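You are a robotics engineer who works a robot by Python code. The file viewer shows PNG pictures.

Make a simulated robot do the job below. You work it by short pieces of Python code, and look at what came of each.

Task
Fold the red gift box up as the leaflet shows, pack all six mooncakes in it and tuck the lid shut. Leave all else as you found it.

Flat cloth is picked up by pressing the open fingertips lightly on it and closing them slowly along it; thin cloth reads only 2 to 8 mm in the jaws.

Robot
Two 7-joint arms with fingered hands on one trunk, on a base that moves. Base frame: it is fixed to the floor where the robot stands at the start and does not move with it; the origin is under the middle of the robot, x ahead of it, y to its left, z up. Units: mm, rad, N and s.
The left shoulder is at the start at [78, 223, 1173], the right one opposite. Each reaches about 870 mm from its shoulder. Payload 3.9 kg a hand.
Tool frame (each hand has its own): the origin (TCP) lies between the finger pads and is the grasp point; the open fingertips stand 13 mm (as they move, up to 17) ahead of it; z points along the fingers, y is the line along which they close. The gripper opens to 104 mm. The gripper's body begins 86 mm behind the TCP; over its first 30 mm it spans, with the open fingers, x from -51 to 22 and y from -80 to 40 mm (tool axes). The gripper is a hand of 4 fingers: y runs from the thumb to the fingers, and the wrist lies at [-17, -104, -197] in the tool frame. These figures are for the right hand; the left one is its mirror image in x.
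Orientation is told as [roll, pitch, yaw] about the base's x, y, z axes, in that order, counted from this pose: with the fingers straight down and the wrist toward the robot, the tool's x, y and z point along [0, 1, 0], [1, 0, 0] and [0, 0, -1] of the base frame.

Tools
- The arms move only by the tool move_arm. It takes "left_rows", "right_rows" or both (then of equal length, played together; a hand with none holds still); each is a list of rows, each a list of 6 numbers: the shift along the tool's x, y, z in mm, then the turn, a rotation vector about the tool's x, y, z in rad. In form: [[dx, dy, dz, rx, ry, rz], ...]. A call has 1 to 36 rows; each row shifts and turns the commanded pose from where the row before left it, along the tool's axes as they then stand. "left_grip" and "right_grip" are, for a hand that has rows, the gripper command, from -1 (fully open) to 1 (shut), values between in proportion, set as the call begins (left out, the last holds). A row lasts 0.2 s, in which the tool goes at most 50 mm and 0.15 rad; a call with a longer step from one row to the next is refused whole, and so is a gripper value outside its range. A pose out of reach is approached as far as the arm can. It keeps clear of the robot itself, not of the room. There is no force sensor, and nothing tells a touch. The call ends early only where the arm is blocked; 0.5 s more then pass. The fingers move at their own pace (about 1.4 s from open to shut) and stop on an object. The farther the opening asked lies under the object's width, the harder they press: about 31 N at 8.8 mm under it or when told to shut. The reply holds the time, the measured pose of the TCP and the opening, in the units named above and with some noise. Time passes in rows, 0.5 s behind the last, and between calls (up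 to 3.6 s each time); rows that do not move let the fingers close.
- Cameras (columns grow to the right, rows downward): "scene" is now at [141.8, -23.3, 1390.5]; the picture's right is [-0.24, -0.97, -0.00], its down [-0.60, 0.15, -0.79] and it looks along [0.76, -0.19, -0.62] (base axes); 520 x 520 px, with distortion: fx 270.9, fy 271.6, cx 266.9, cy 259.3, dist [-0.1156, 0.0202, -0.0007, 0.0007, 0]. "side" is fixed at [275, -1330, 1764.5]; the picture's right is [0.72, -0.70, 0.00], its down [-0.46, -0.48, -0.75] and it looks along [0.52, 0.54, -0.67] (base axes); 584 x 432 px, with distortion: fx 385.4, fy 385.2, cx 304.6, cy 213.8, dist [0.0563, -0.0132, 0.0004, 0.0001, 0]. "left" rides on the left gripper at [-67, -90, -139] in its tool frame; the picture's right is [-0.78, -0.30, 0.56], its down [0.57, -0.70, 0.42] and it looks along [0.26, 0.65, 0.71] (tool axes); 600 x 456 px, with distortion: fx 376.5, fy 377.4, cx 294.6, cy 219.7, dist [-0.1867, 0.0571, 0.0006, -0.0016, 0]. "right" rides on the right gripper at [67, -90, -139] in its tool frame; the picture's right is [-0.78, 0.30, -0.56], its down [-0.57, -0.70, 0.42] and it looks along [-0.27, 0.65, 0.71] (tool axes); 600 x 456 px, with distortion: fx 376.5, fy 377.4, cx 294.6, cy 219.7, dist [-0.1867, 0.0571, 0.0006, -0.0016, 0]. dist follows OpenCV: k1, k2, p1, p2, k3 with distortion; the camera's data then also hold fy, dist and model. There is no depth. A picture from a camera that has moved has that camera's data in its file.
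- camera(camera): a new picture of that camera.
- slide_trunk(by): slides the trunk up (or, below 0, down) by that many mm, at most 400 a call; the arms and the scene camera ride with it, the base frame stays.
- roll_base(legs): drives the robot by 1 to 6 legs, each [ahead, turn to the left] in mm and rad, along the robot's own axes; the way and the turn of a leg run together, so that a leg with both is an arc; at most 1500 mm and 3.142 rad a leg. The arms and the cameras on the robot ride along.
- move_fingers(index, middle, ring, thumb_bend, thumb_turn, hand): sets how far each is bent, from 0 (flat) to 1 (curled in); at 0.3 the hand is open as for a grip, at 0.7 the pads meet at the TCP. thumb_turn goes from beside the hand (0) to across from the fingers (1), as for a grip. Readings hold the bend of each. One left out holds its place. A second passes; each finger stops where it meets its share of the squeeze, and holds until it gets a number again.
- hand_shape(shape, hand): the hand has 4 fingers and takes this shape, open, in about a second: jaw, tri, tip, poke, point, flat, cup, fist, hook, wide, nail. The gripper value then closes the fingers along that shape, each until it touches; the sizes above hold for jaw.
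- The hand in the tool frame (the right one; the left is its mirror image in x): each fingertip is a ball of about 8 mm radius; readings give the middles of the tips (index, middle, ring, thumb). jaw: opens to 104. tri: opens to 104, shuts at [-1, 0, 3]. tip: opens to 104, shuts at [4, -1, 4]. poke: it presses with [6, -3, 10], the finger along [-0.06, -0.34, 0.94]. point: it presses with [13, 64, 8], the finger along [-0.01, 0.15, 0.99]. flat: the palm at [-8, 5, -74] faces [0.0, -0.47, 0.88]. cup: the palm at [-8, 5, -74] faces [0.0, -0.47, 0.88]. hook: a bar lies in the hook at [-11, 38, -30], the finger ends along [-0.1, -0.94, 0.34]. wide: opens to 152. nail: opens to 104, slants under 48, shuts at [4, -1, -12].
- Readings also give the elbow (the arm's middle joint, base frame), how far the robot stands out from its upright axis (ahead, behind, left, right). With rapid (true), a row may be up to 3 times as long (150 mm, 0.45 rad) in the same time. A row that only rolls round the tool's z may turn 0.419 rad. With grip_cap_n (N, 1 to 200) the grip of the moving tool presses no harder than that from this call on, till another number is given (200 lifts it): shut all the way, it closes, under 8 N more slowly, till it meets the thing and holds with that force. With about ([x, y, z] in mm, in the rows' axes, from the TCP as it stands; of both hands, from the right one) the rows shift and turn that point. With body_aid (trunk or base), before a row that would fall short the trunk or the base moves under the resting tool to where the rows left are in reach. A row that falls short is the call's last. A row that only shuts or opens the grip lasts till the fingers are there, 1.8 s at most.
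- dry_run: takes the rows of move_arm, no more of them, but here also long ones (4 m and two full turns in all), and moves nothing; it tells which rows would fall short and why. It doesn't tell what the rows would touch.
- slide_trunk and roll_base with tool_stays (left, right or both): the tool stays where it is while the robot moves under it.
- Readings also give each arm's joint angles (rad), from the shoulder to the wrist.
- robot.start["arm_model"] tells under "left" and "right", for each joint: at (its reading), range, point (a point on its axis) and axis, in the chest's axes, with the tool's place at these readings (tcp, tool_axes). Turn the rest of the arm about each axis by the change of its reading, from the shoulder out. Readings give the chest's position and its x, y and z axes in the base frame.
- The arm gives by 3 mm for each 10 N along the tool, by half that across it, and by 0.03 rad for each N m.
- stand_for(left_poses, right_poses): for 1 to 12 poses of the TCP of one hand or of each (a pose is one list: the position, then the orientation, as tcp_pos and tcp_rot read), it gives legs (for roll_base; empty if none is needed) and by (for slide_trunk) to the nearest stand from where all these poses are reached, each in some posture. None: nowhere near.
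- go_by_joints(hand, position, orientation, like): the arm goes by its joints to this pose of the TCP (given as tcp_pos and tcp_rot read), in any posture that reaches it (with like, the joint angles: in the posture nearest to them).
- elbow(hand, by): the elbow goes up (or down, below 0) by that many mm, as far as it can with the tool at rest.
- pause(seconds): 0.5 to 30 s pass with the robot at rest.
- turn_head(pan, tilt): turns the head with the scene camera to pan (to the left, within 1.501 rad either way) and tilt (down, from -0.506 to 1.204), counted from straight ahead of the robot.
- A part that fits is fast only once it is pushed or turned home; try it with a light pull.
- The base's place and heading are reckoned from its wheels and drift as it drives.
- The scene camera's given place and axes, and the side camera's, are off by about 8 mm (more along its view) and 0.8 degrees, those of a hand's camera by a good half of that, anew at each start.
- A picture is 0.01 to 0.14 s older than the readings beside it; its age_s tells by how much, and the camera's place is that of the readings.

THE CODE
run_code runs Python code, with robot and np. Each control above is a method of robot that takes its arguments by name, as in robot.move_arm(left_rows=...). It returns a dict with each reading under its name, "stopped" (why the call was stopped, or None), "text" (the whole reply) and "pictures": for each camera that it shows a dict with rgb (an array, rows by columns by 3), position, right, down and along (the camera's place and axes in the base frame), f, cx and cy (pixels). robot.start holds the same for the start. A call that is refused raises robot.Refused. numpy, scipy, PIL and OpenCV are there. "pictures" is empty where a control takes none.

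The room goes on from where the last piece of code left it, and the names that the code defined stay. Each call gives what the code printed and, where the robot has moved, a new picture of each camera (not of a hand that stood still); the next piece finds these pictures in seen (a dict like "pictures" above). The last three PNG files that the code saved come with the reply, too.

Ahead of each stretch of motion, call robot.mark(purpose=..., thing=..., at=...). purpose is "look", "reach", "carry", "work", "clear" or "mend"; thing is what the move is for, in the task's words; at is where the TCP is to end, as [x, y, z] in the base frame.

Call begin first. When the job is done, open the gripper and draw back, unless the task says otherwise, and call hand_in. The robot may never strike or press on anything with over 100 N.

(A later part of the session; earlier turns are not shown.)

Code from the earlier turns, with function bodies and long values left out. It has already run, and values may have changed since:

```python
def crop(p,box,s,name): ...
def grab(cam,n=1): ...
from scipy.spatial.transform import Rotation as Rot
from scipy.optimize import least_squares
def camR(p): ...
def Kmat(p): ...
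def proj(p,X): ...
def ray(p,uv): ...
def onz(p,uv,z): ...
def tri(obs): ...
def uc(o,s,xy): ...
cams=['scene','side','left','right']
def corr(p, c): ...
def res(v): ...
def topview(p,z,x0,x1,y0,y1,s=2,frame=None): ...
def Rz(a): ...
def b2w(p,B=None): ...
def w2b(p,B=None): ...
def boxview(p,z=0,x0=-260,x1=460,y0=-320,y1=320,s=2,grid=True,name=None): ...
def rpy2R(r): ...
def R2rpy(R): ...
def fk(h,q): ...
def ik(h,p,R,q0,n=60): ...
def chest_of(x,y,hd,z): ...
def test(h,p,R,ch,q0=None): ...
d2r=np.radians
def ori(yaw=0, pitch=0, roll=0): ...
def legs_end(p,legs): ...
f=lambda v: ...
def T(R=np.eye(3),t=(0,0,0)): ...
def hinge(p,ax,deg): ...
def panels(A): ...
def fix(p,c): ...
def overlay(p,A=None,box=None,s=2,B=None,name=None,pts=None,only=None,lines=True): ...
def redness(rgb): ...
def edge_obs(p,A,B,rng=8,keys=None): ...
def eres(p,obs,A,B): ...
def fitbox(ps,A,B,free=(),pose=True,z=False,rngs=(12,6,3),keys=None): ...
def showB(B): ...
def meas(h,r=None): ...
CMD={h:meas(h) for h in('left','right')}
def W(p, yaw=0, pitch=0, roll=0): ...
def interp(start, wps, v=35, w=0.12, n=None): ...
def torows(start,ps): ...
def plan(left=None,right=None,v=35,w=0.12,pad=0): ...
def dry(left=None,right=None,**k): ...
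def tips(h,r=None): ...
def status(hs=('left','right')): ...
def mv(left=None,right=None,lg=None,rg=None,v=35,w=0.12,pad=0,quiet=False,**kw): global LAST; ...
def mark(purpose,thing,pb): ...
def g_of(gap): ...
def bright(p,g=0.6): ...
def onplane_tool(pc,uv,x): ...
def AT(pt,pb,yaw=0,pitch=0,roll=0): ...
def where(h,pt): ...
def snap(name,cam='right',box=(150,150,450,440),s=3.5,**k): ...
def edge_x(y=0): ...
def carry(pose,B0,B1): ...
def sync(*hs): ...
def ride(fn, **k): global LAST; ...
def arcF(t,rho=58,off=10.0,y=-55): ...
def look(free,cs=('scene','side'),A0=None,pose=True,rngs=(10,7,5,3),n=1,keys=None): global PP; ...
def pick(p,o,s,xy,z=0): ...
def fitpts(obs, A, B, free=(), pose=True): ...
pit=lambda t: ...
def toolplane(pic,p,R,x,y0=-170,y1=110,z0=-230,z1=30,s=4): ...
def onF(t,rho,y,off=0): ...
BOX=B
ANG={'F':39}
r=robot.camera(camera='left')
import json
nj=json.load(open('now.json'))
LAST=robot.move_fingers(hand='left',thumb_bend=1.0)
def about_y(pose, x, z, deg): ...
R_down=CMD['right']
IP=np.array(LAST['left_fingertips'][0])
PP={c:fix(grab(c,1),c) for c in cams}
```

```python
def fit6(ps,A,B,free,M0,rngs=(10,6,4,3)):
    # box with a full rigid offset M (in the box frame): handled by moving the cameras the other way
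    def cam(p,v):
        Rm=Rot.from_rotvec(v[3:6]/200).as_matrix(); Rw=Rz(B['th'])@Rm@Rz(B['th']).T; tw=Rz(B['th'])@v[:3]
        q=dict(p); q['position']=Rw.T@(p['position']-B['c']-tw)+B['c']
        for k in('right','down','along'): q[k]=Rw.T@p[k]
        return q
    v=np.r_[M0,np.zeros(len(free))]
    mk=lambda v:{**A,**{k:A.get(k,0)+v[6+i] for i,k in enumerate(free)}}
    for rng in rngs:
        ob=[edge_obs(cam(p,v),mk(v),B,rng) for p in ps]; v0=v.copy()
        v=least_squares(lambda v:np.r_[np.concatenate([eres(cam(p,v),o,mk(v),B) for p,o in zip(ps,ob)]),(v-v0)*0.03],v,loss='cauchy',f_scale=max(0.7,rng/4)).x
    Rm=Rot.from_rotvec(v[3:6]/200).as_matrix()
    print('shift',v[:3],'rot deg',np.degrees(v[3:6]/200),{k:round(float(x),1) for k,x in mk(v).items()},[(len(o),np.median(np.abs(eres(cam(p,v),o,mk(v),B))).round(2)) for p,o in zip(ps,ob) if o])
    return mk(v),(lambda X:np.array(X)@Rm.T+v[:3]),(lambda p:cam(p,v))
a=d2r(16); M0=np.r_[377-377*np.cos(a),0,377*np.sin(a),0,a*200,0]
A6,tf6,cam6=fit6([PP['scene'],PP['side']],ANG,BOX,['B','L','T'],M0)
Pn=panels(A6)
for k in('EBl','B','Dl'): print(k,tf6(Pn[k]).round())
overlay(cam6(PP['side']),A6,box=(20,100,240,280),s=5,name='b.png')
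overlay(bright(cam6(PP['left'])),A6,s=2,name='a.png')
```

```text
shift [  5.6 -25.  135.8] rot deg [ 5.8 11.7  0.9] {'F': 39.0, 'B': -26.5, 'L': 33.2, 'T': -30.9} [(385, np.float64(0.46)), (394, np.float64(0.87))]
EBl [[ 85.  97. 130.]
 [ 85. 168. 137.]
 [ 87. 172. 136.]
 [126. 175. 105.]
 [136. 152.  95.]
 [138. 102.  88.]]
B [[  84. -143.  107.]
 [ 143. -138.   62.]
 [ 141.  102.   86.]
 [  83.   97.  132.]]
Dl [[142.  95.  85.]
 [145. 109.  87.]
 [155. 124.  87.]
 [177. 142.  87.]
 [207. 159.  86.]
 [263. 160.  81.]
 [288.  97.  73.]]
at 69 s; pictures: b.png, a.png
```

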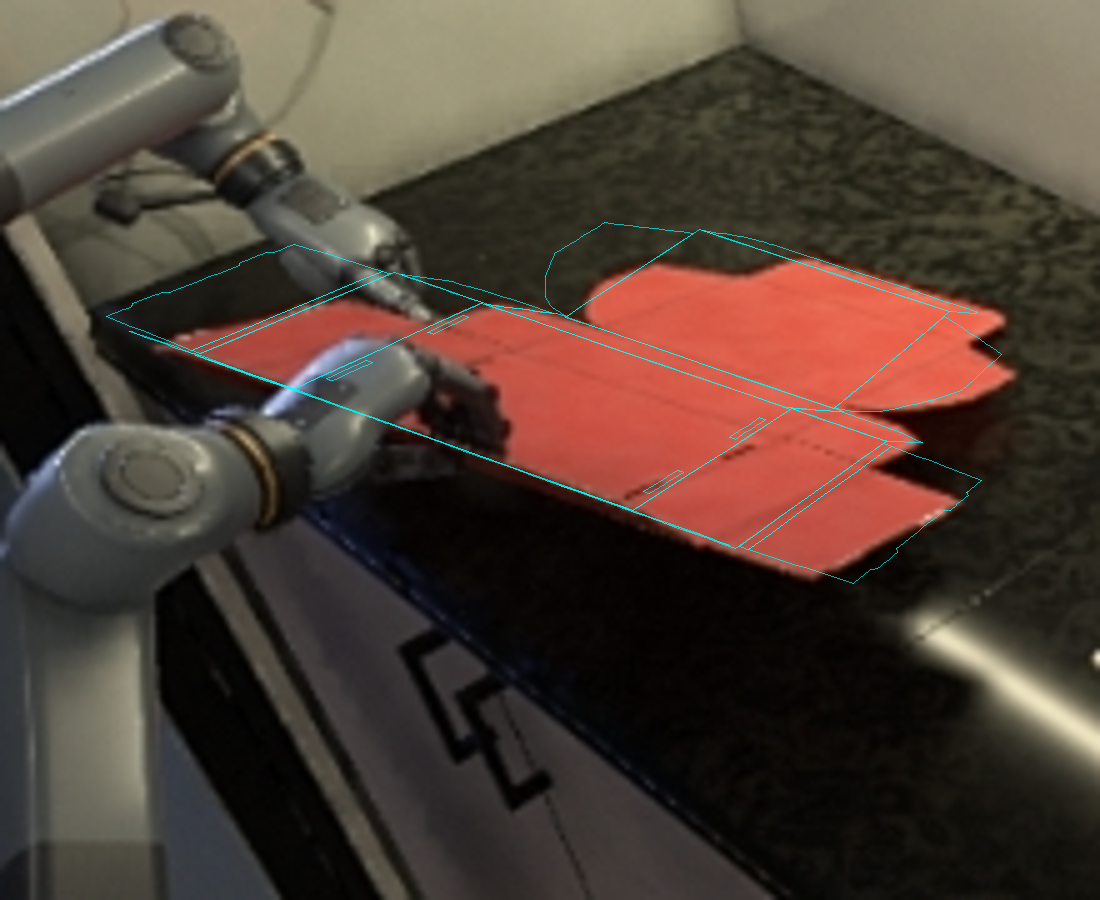

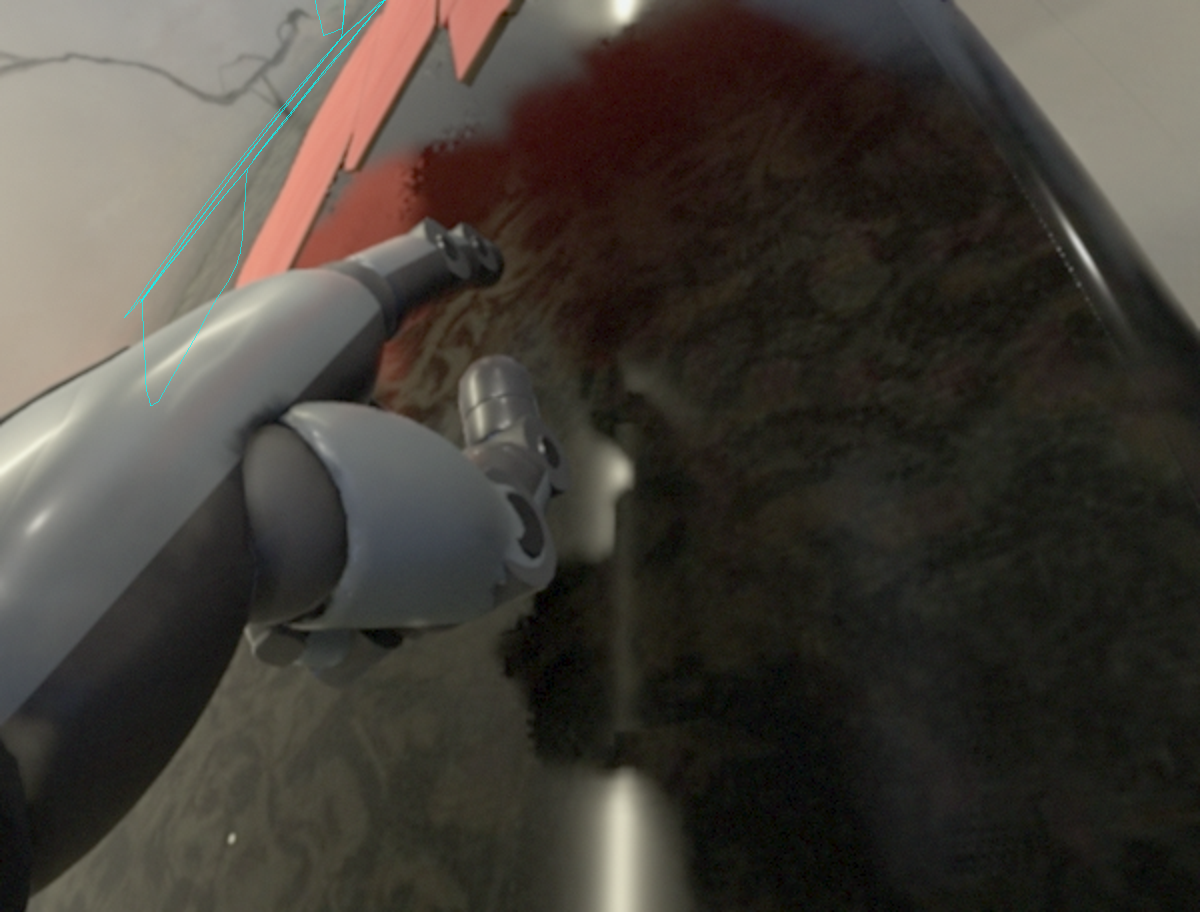

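```python
for n,a_,b_ in [('ear tip',(345,166),(497,305)),('side back corner',(460,80),(335,300))]:
    X,e=tri([(PP['left'],uc((0,0),2,a_)),(PP['side'],uc((20,100),5,b_))]); print(n,w2b(X),e)
overlay(PP['scene'],box=(110,180,390,320),s=5,name='a.png',lines=False)
```

```text
ear tip [156.1 177.3  65.5] [array([-0.6, -0. ]), array([-0. ,  0.1])]
side back corner [100.1 269.5  81.5] [array([-0.5, -0. ]), array([-0. ,  0.1])]
at 69 s; pictures: a.png
```

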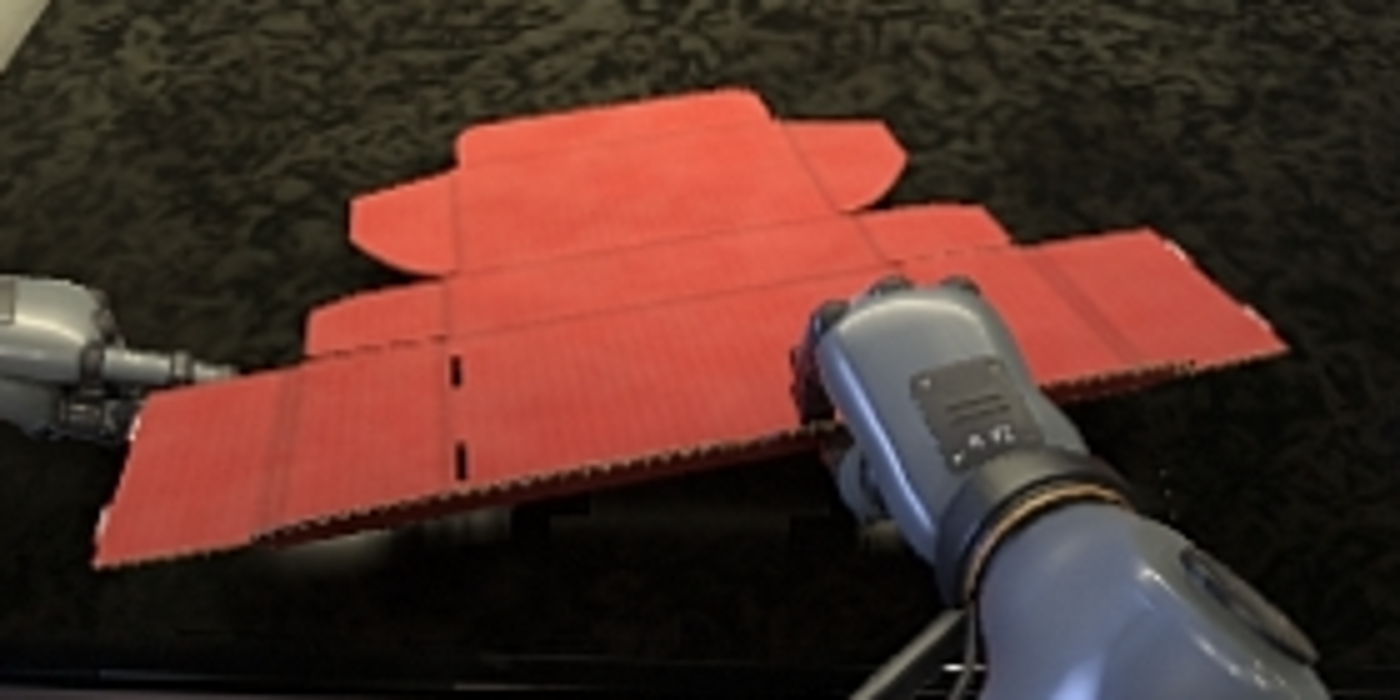

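```python
sync('left')
mark("reach","red gift box: left index under the back wall",w2b(AT(IP,(146,98,48),-90,20)[0]))
L1=AT(IP,(146,205,46),-90,19); L2=AT(IP,(146,98,48),-90,20)
Lw=[L1+(8,),L2+(22,)]
Rw=[about_y(R_down,377,0,a) for a in(19,22,23.5)]
ok=mv(Lw,Rw,w=0.07)
PP={c:fix(grab(c,1),c) for c in cams}
overlay(bright(PP['left']),s=2,name='a.png',lines=False,pts=b2w(tips('left')))
overlay(PP['scene'],box=(60,180,390,320),s=4,name='b.png',lines=False,pts=b2w(tips('left')))
```

```text
left tcp [162.2 180.3 -10. ] err [-1.5 -0.3 -0.4] [-0.2 -0.1 -0. ] gap 45.9 tips [[145.4, 99.1, 45.7], [172.9, 206.2, 40.2], [191.5, 211.0, 43.2], [148.9, 159.2, 33.1]] elbow [-164.  358.  215.]
right tcp [-63.  -38.6 227. ] err [1.7 0.5 0.7] [-0.2  0.1 -0.3] gap 0.0 tips [[-56.9, -31.7, 225.5], [-57.0, -48.7, 226.5], [-59.8, -68.4, 228.7], [-70.9, -38.5, 221.8]] elbow [-457. -215.  134.]
at 71 s; pictures: scene, right, left, side, a.png, b.png
```

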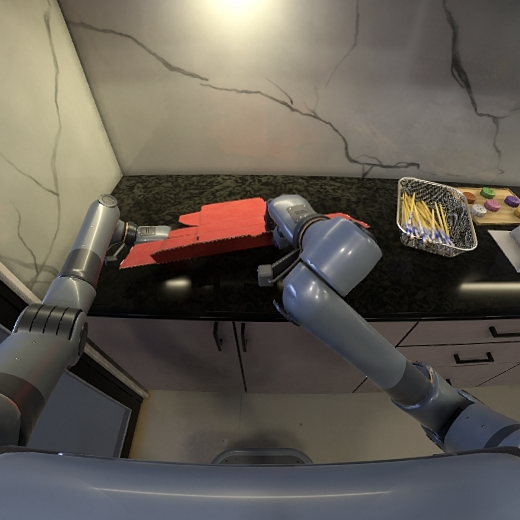

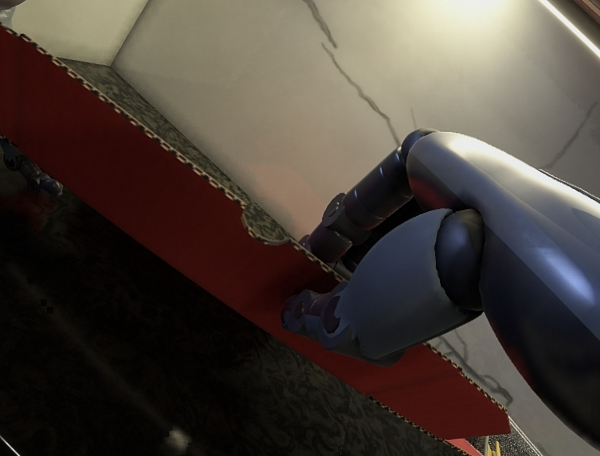

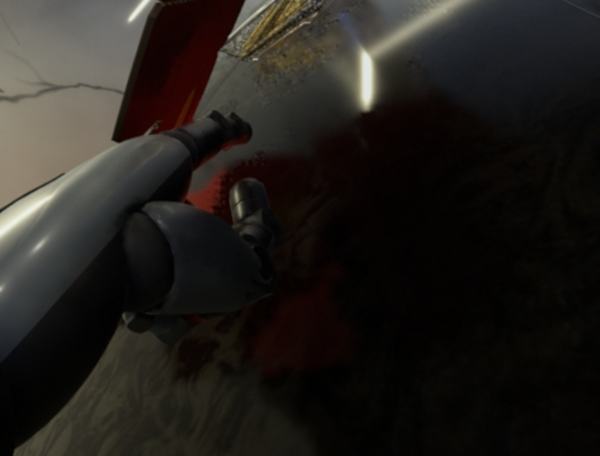

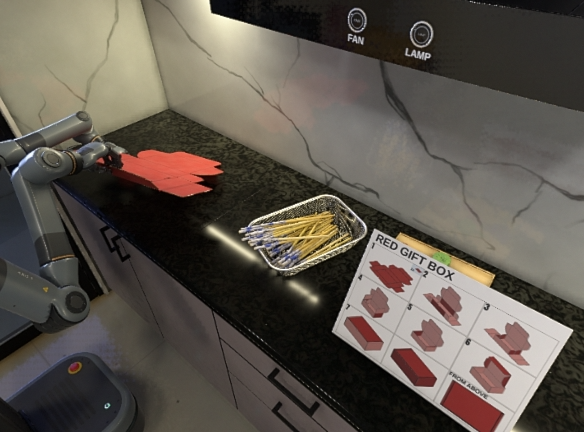

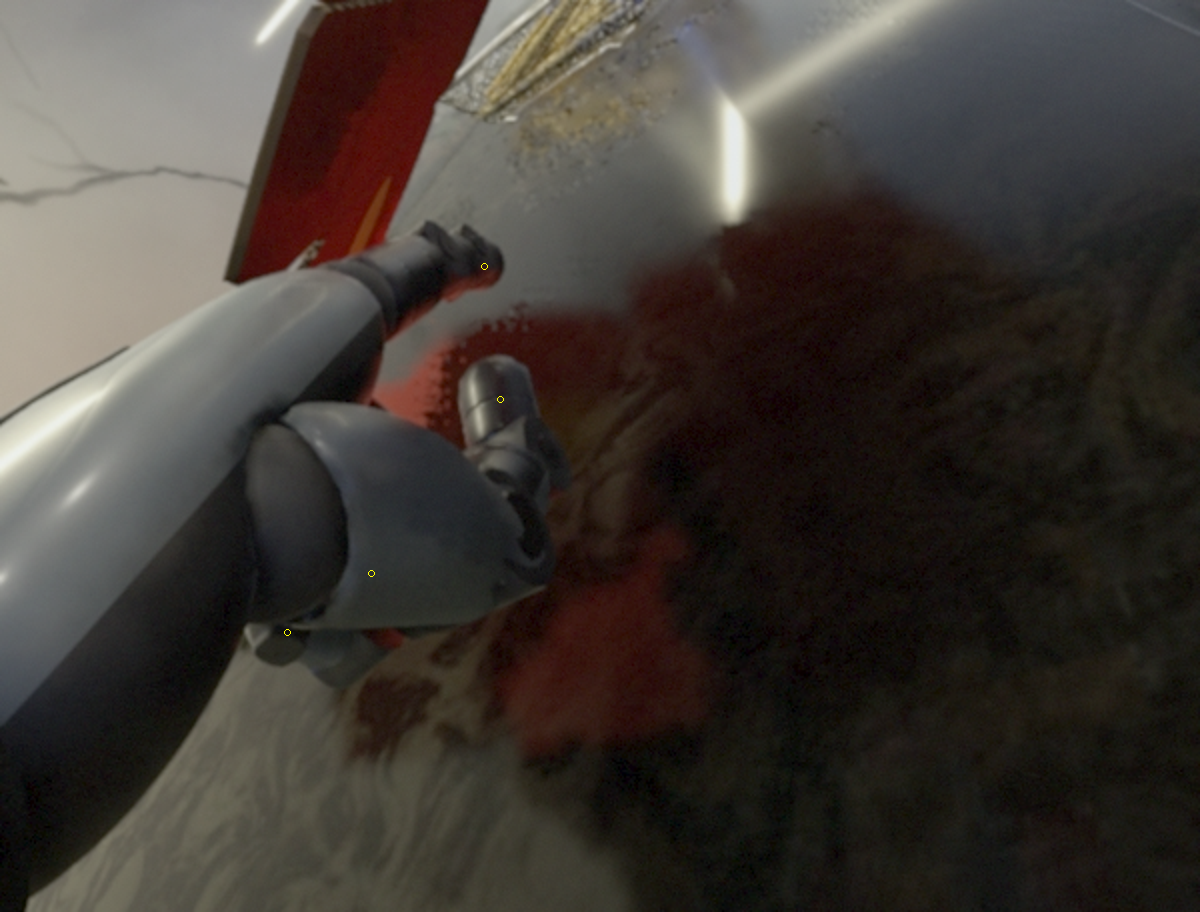

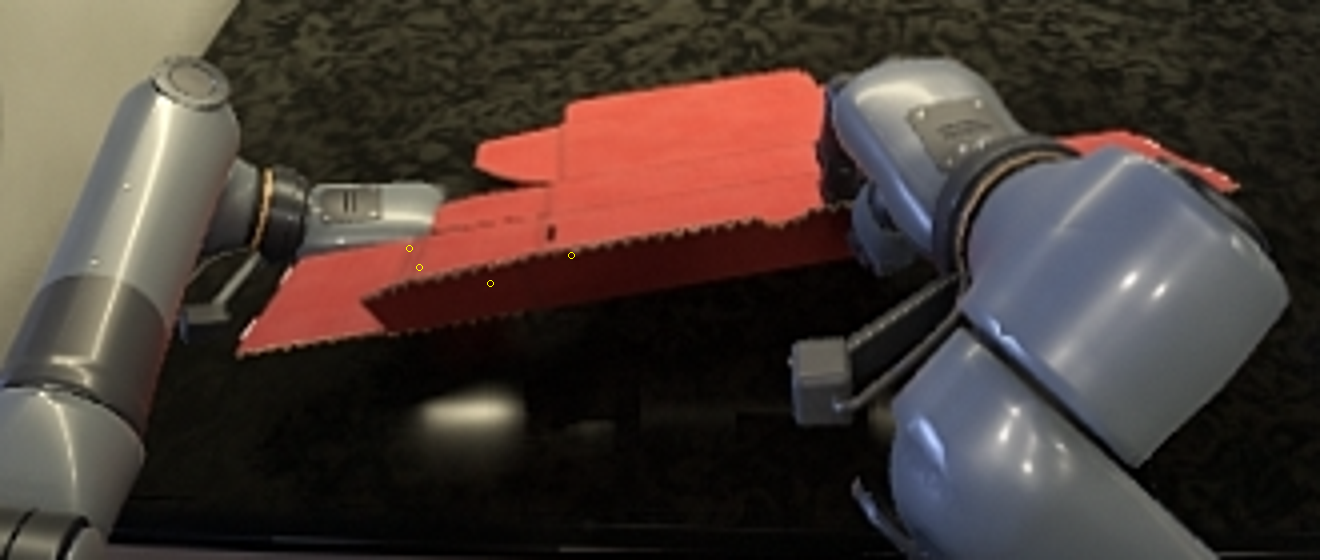

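```python
def about_x(pose,y,z,deg):
    ax=Rz(BOX['th'])@np.array([1,0,0.]); Rr=Rot.from_rotvec(ax*d2r(deg)).as_matrix(); o=b2w((0,y,z))
    return o+Rr@(pose[0]-o),Rr@pose[1]
def shift(pose,d): return pose[0]+Rz(BOX['th'])@np.array(d,float),pose[1]
Rrest=shift(about_x(R_down,-274,0,9),(0,7,-3))
mark("carry","red gift box: rest it on the left index",w2b(Rrest[0]))
n=9
lw=interp(CMD['left'],[AT(IP,(130,95,46),-90,19)],v=100,n=n); rw=interp(CMD['right'],[Rrest],v=100,w=1,n=n)
mv(lw,rw)
PP={c:fix(grab(c,1),c) for c in cams}
overlay(PP['side'],box=(20,100,240,280),s=5,name='a.png',lines=False)
overlay(PP['scene'],box=(60,180,390,360),s=4,name='b.png',pts=b2w(tips('left')))
```

```text
left tcp [146.7 177.9  -9.7] err [-1.  -0.7  0.5] [-0.4 -0.1 -0.3] gap 46.6 tips [[129.3, 96.0, 45.4], [157.6, 203.1, 40.9], [176.3, 207.8, 43.9], [133.4, 156.3, 33.2]] elbow [-179.  365.  196.]
right tcp [-119.7  -37.9   67.8] err [-1.4  2.   3. ] [0.1 0.1 0. ] gap 1.2 tips [[-113.9, -31.6, 70.6], [-114.8, -50.0, 68.6], [-118.3, -67.6, 65.5], [-124.8, -36.6, 60.0]] elbow [-656. -187.  138.]
at 75 s; pictures: scene, right, left, side, a.png, b.png
```

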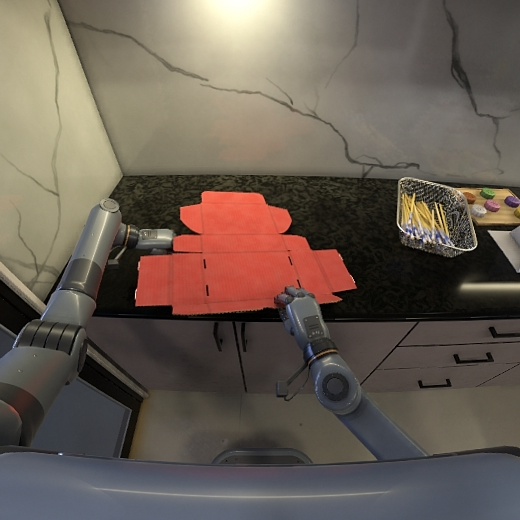

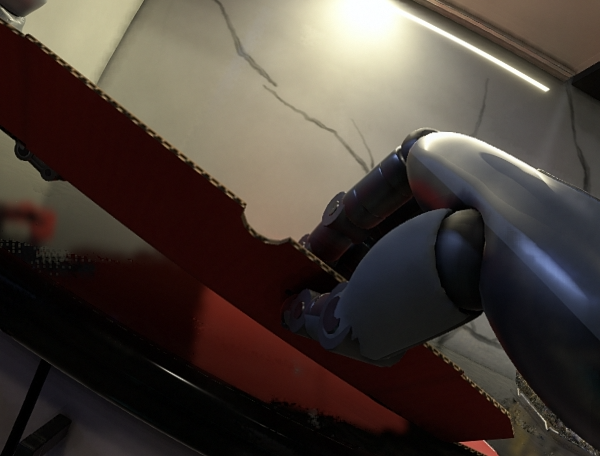

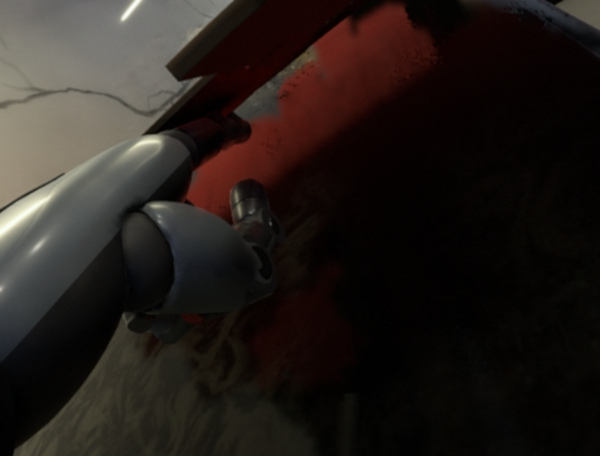

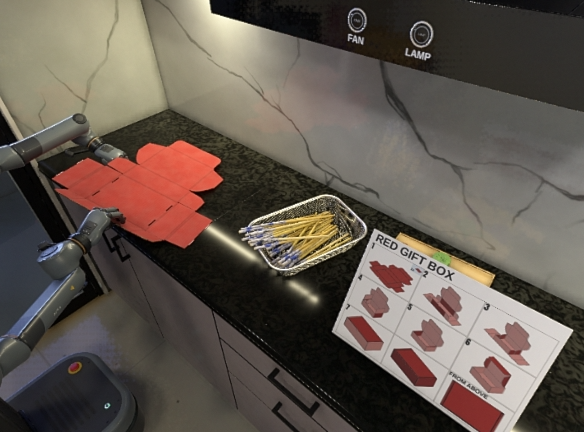

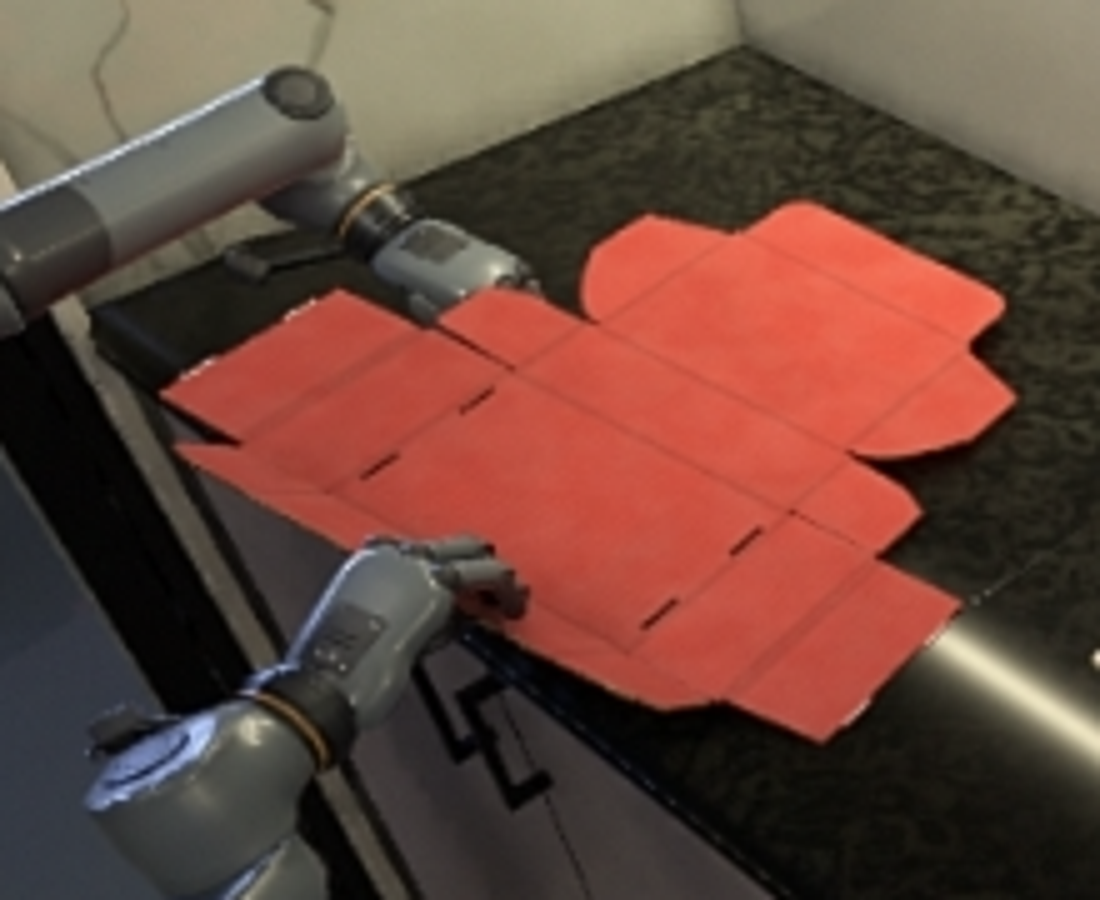

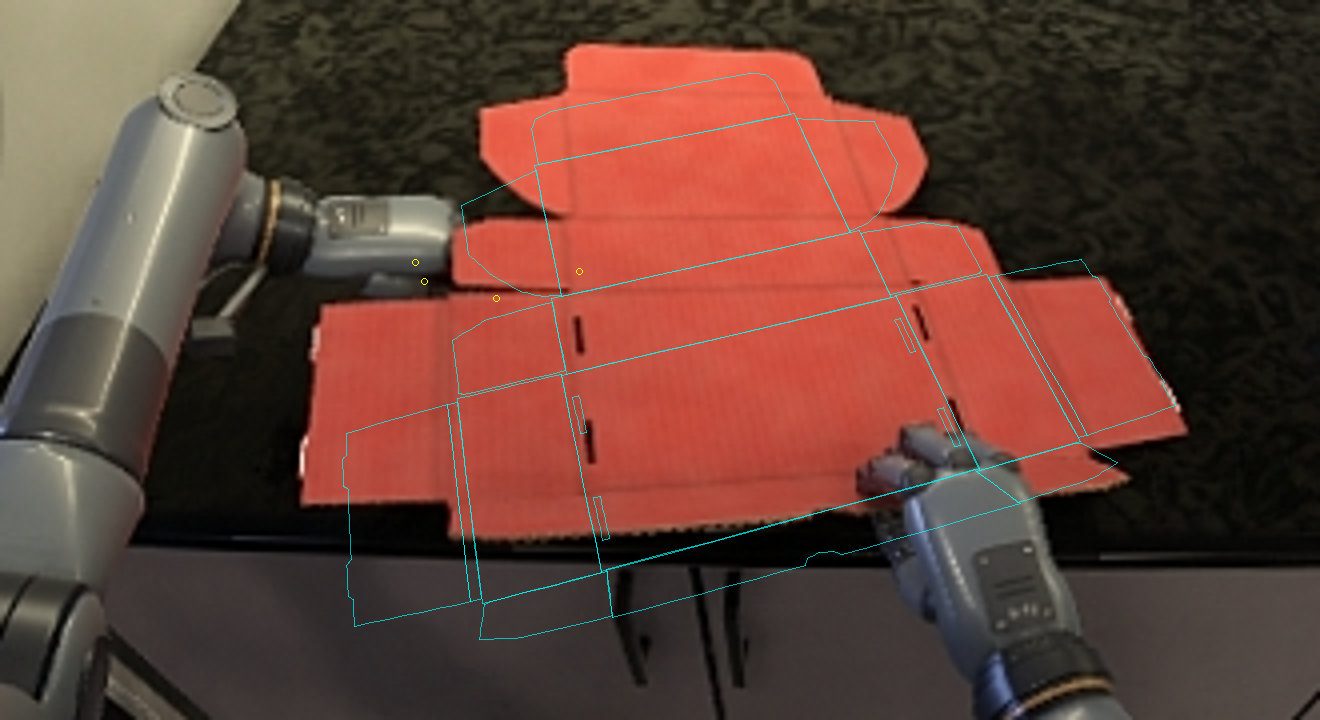

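```python
def camM(p,v,B):
    Rm=Rot.from_rotvec(v[3:6]/200).as_matrix(); Rw=Rz(B['th'])@Rm@Rz(B['th']).T; tw=Rz(B['th'])@v[:3]
    q=dict(p); q['position']=Rw.T@(p['position']-B['c']-tw)+B['c']
    for k in('right','down','along'): q[k]=Rw.T@p[k]
    return q
def fitpts6(obs,A,B,free=(),w=0.02):
    mk=lambda v:{**A,**{k:A.get(k,0)+v[6+i] for i,k in enumerate(free)}}
    def f(v):
        Pn=panels(mk(v)); return np.r_[np.concatenate([proj(camM(p,v,B),b2w(Pn[k][i],B))[0]-uv for p,uv,k,i in obs]),v[:6]*0.002,v[6:]*w]
    s=least_squares(f,np.zeros(6+len(free))); v=s.x; Rm=Rot.from_rotvec(v[3:6]/200).as_matrix()
    print('shift',v[:3],'rpy',Rot.from_matrix(Rm).as_euler('xyz',degrees=True),{k:round(float(x),1) for k,x in mk(v).items()},'res',np.abs(s.fun[:2*len(obs)]).reshape(-1,2).max(1).round(1))
    return mk(v),v,Rm
def PT(c,o,s,**k):
    out=[]
    for n,xy in k.items():
        a,b=n.rsplit('_',1); out.append((PP[c],uc(o,s,xy),a,int(b)))
    return out
ob=PT('scene',(60,180),4,Ir_1=(1187,433),Ir_10=(1103,277),Il_1=(301,503),Il_10=(322,304),Dl_5=(480,108),Dr_5=(909,116),EFr_3=(1130,479))+PT('side',(20,100),5,Ir_1=(824,743),Ir_10=(962,603),Il_1=(160,396),Il_10=(341,289),Dl_5=(649,214),Dr_5=(1016,399),EFl_3=(175,446),EBl_3=(488,290),EBr_3=(921,514))
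A6,v6,Rm=fitpts6(ob,ANG,BOX,['F','B','L','Sr','Sl','EBl'])
print('left tips in the blank frame',(tips('left')-v6[:3])@Rm)
overlay(camM(PP['scene'],v6,BOX),A6,box=(60,180,390,360),s=4,name='b.png')
overlay(bright(camM(PP['left'],v6,BOX)),A6,s=2,name='a.png')
```

```text
shift [ 1.2 -5.7 44.3] rpy [10.9 -0.1 -5. ] {'F': 39.1, 'B': -0.5, 'L': 0.6, 'Sr': 3.5, 'Sl': 0.4, 'EBl': 1.6} res [0.4 0.3 0.6 0.4 0.4 0.2 0.6 0.6 0.2 0.5 0.3 0.4 0.4 0.6 0.3 0.5]
left tips in the blank frame [[118.6 110.7 -20.5]
 [137.5 216.9 -45.7]
 [155.6 223.7 -44. ]
 [117.4 167.6 -44. ]]
at 75 s; pictures: b.png, a.png
```

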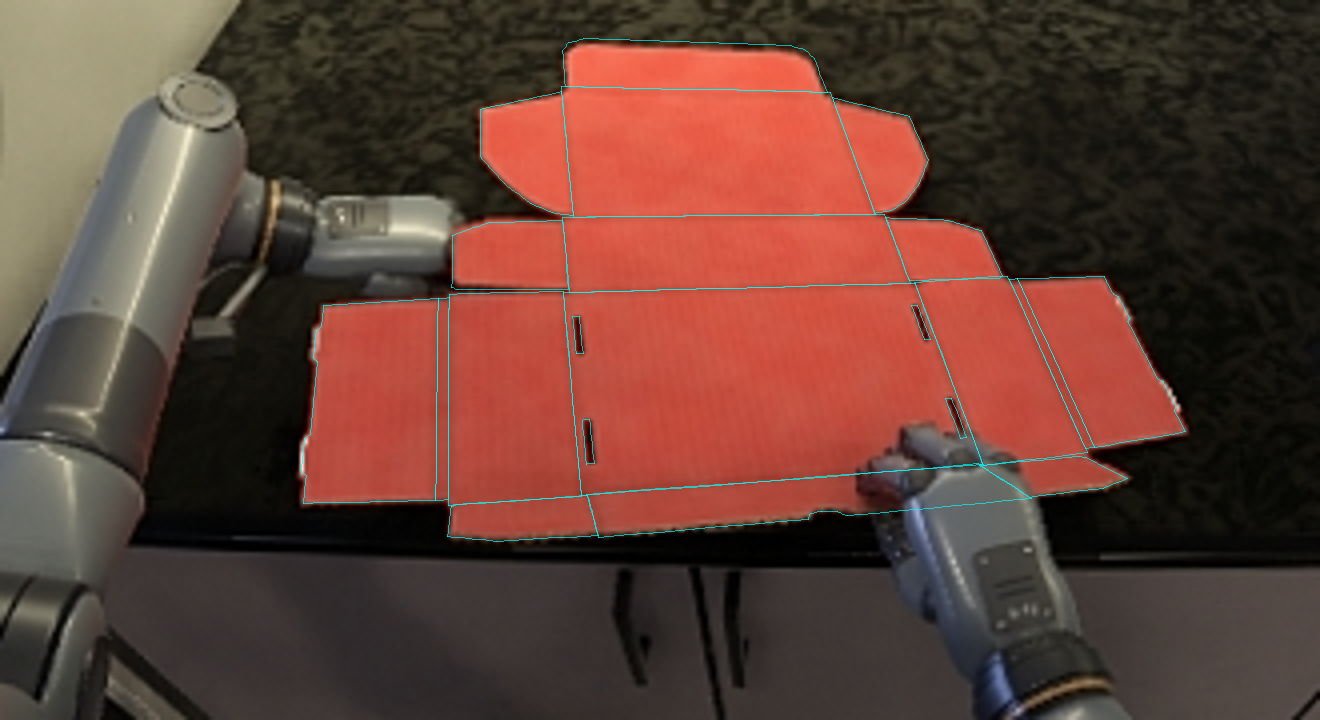

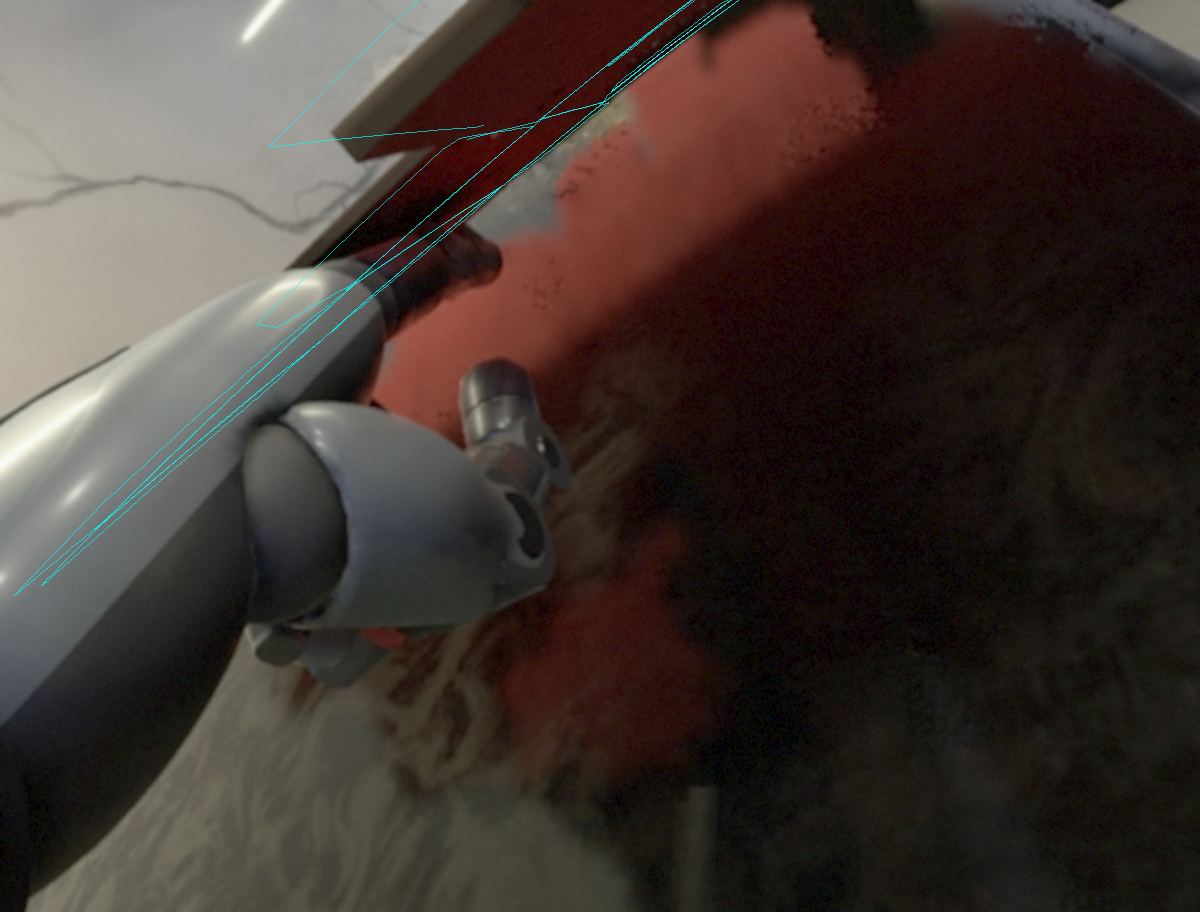

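```python
BOX=dict(c=b2w((1.2,-0.7,0)),th=BOX['th']+d2r(-5))
sync('right'); status()
mark("reach","red gift box: press its floor with the flat hand",(-90,55,40))
pr_,Rr_=CMD['right']
mv([AT(IP,(126,96,46),-87,19)+(5,)],[(pr_,Rr_)],rg=g_of(45),pad=1,grip_cap_n=200,quiet=True)
mv(None,[(pr_-50*Rr_[:,2],Rr_,25),W((-165,0,150),0,15)+(30,)],quiet=True)
LAST=robot.hand_shape(shape='flat',hand='right'); print(LAST['right_fingertips'],LAST['right_bend'])
status()
```

```text
left tcp [129.4 190.6  -9.7] err [-0.9 -0.7  0.5] [-0.4 -0.1 -0.3] gap 46.6 tips [[119.2, 107.5, 45.4], [138.1, 216.6, 40.9], [156.2, 222.9, 43.9], [118.0, 167.9, 33.2]] elbow [-211.  348.  196.]
right tcp [-117.2  -47.5   67.8] err [0. 0. 0.] [0. 0. 0.] gap 1.2 tips [[-112.0, -40.8, 70.6], [-111.2, -59.2, 68.6], [-113.2, -77.1, 65.5], [-122.4, -46.7, 60.0]] elbow [-638. -243.  138.]
[[15.5, 92.0, -19.3], [-11.1, 102.9, -16.0], [-38.1, 94.5, -20.2], [48.6, 51.0, -43.9]] [0.05, 0.02, 0.03, 0.72, 0.07]
left tcp [139.3 179.6 -10.4] err [ 0.  -0.7 -0.2] [-0.1 -0.1 -0.1] gap 51.8 tips [[126.1, 93.1, 54.3], [148.7, 205.1, 40.3], [167.1, 210.8, 43.5], [127.1, 157.1, 32.3]] elbow [-197.  336.  216.]
right tcp [-163.8   -0.7  147.7] err [ 1.2 -0.7 -2.3] [ 0.3 -0.1 -0.3] gap 95.9 tips [[-79.9, 14.2, 190.5], [-68.7, -12.5, 190.0], [-78.0, -39.4, 191.8], [-125.8, 47.5, 203.6]] elbow [-529. -189.  102.]
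at 80 s; pictures: scene, right, left, side
```

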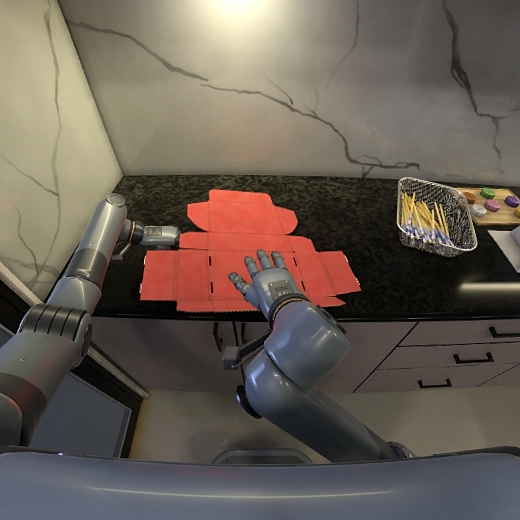

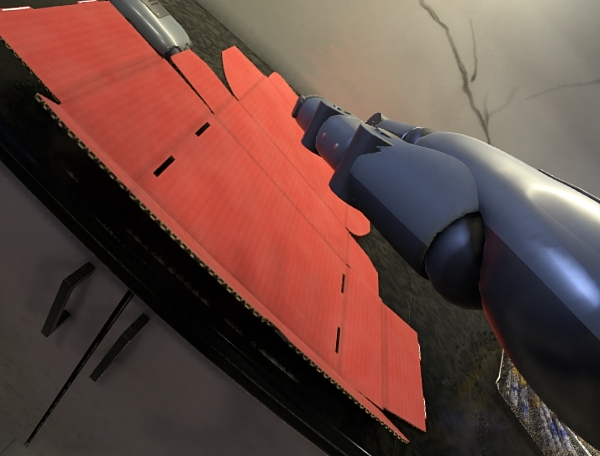

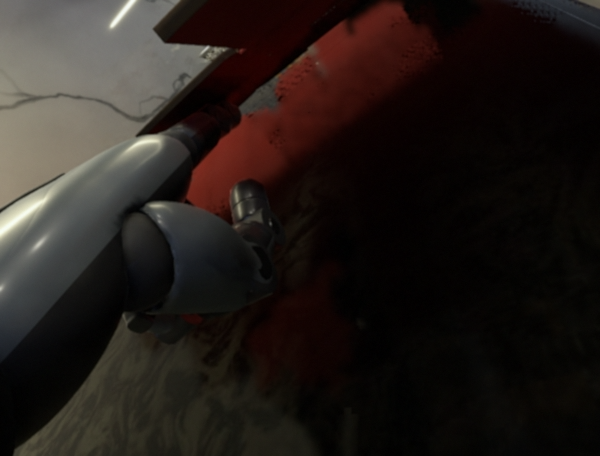

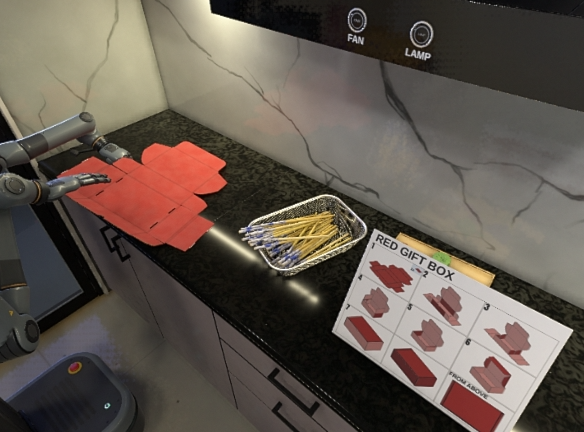

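```python
PP={c:fix(grab(c,2),c) for c in cams}
print(LAST['left_fingertips'],LAST['left_bend'])
overlay(PP['scene'],box=(60,180,390,360),s=4,name='a.png',lines=False)
overlay(PP['side'],box=(20,100,240,280),s=5,name='b.png',lines=False)
```

```text
[[-17.5, 102.2, -33.1], [10.7, -7.0, -56.1], [29.3, -10.5, -60.6], [-13.3, 34.7, -33.2]] [0.0, 1.0, 1.0, 1.0, 0.99]
at 81 s; pictures: a.png, b.png
```

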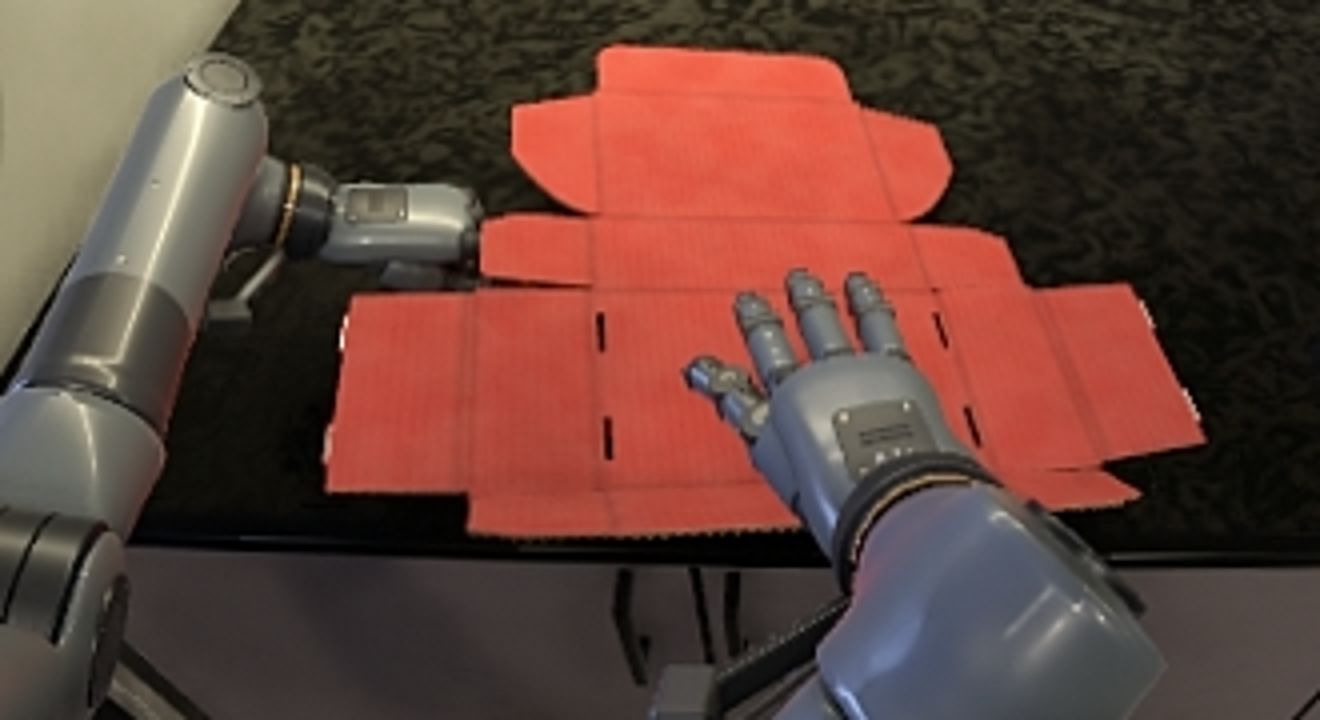

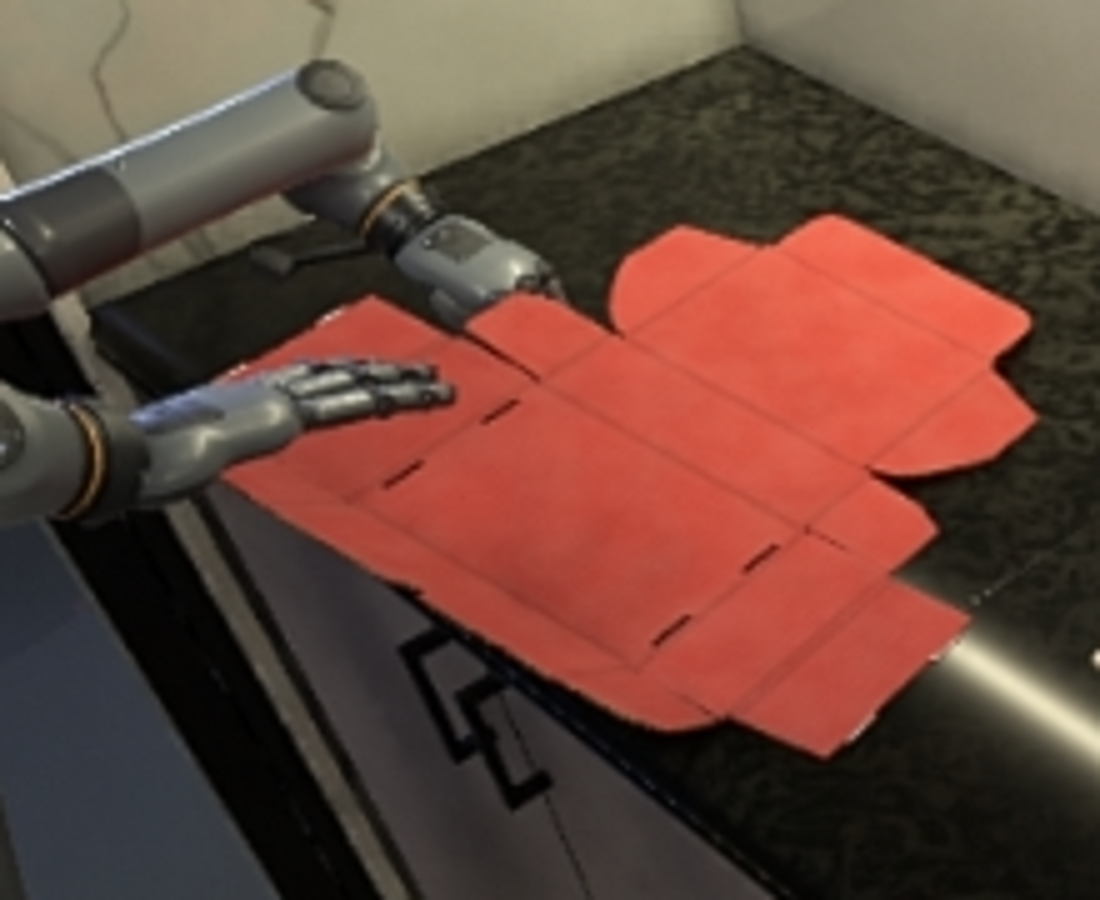

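```python
ob=PT('scene',(60,180),4,Ir_1=(1207,443),Ir_10=(1129,283),Il_1=(326,491),Il_10=(353,295),Dl_5=(512,104),Dr_5=(936,124),EFr_3=(1142,496))+PT('side',(20,100),5,Ir_1=(828,759),Ir_10=(972,621),Il_10=(373,295),Dl_5=(680,226),Dr_5=(1038,418),EBl_3=(515,293),EBr_3=(938,532))
A6,v6,Rm=fitpts6(ob,ANG,BOX,['F','B','L','Sr','Sl','EBl'])
print('left tips in the blank frame',(tips('left')-v6[:3])@Rm)
```

```text
shift [  1.1 -18.1  40.9] rpy [11.2 -0.2 -2.3] {'F': 34.7, 'B': -1.3, 'L': -0.1, 'Sr': 4.9, 'Sl': -1.6, 'EBl': 2.9} res [0.4 0.1 0.4 0.3 0.5 0.2 0.1 0.8 0.2 0.4 0.6 0.3 0.5 0.2]
left tips in the blank frame [[120.5 116.4  -9.8]
 [138.7 224.3 -45.4]
 [156.8 231.2 -43.6]
 [119.  174.9 -43.7]]
at 81 s; pictures: none, as the robot has not moved
```

```python
BOX=dict(c=b2w((1.1,-13,0)),th=BOX['th']+d2r(-2.3)); ANG={'F':37}
sync('right','left'); status()
MF=np.array([-11.1,102.9,-16.0]); IP=np.array([-17.5,102.2,-33.1])
mark("work","red gift box: press the floor down, back wall up",w2b(AT(MF,(25,62,4),3,8)[0]))
mv(None,[AT(MF,(-10,52,125),3,6),AT(MF,(24,55,78),3,5)+(25,)],quiet=True)
l0=CMD['left']
lw=[shift(l0,(2*i,-0.8*i,-1.2*i)) for i in range(1,7)]
rw=[AT(MF,(25,55+1.1*i,70-9*i),3,5+0.5*i) for i in range(1,7)]
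mv(lw,rw)
PP={c:fix(grab(c,1),c) for c in cams}
overlay(PP['scene'],box=(60,160,390,360),s=4,name='a.png',A={'F':37,'B':45})
overlay(PP['side'],box=(20,80,240,280),s=5,name='b.png',A={'F':37,'B':45})
```

```text
left tcp [130.4 198.  -10.4] err [0. 0. 0.] [0. 0. 0.] gap 51.8 tips [[120.6, 111.0, 54.3], [138.7, 223.8, 40.3], [156.8, 230.3, 43.5], [119.1, 175.0, 32.3]] elbow [-212.  341.  215.]
right tcp [-165.2    5.7  147.7] err [0. 0. 0.] [0. 0. 0.] gap 95.9 tips [[-82.1, 23.9, 190.5], [-69.8, -2.3, 190.0], [-78.0, -29.6, 191.8], [-129.2, 55.3, 203.6]] elbow [-523. -197.  102.]
left tcp [143.5 192.8 -17.3] err [ 1.1 -0.4  0.3] [ 0.2  0.  -0.2] gap 45.8 tips [[134.9, 109.9, 36.2], [151.9, 218.4, 33.5], [170.1, 224.8, 36.7], [132.1, 169.6, 25.3]] elbow [-190.  327.  236.]
right tcp [-73.6  66.4 -11.3] err [ 1.5 -1.   2.9] [-0.  -0.8 -0.3] gap 0.0 tips [[16.3, 87.5, 27.7], [31.8, 60.5, 30.2], [20.4, 31.9, 27.8], [-27.5, 110.0, 43.5]] elbow [-433. -210.  116.]
at 85 s; pictures: scene, right, left, side, a.png, b.png
```

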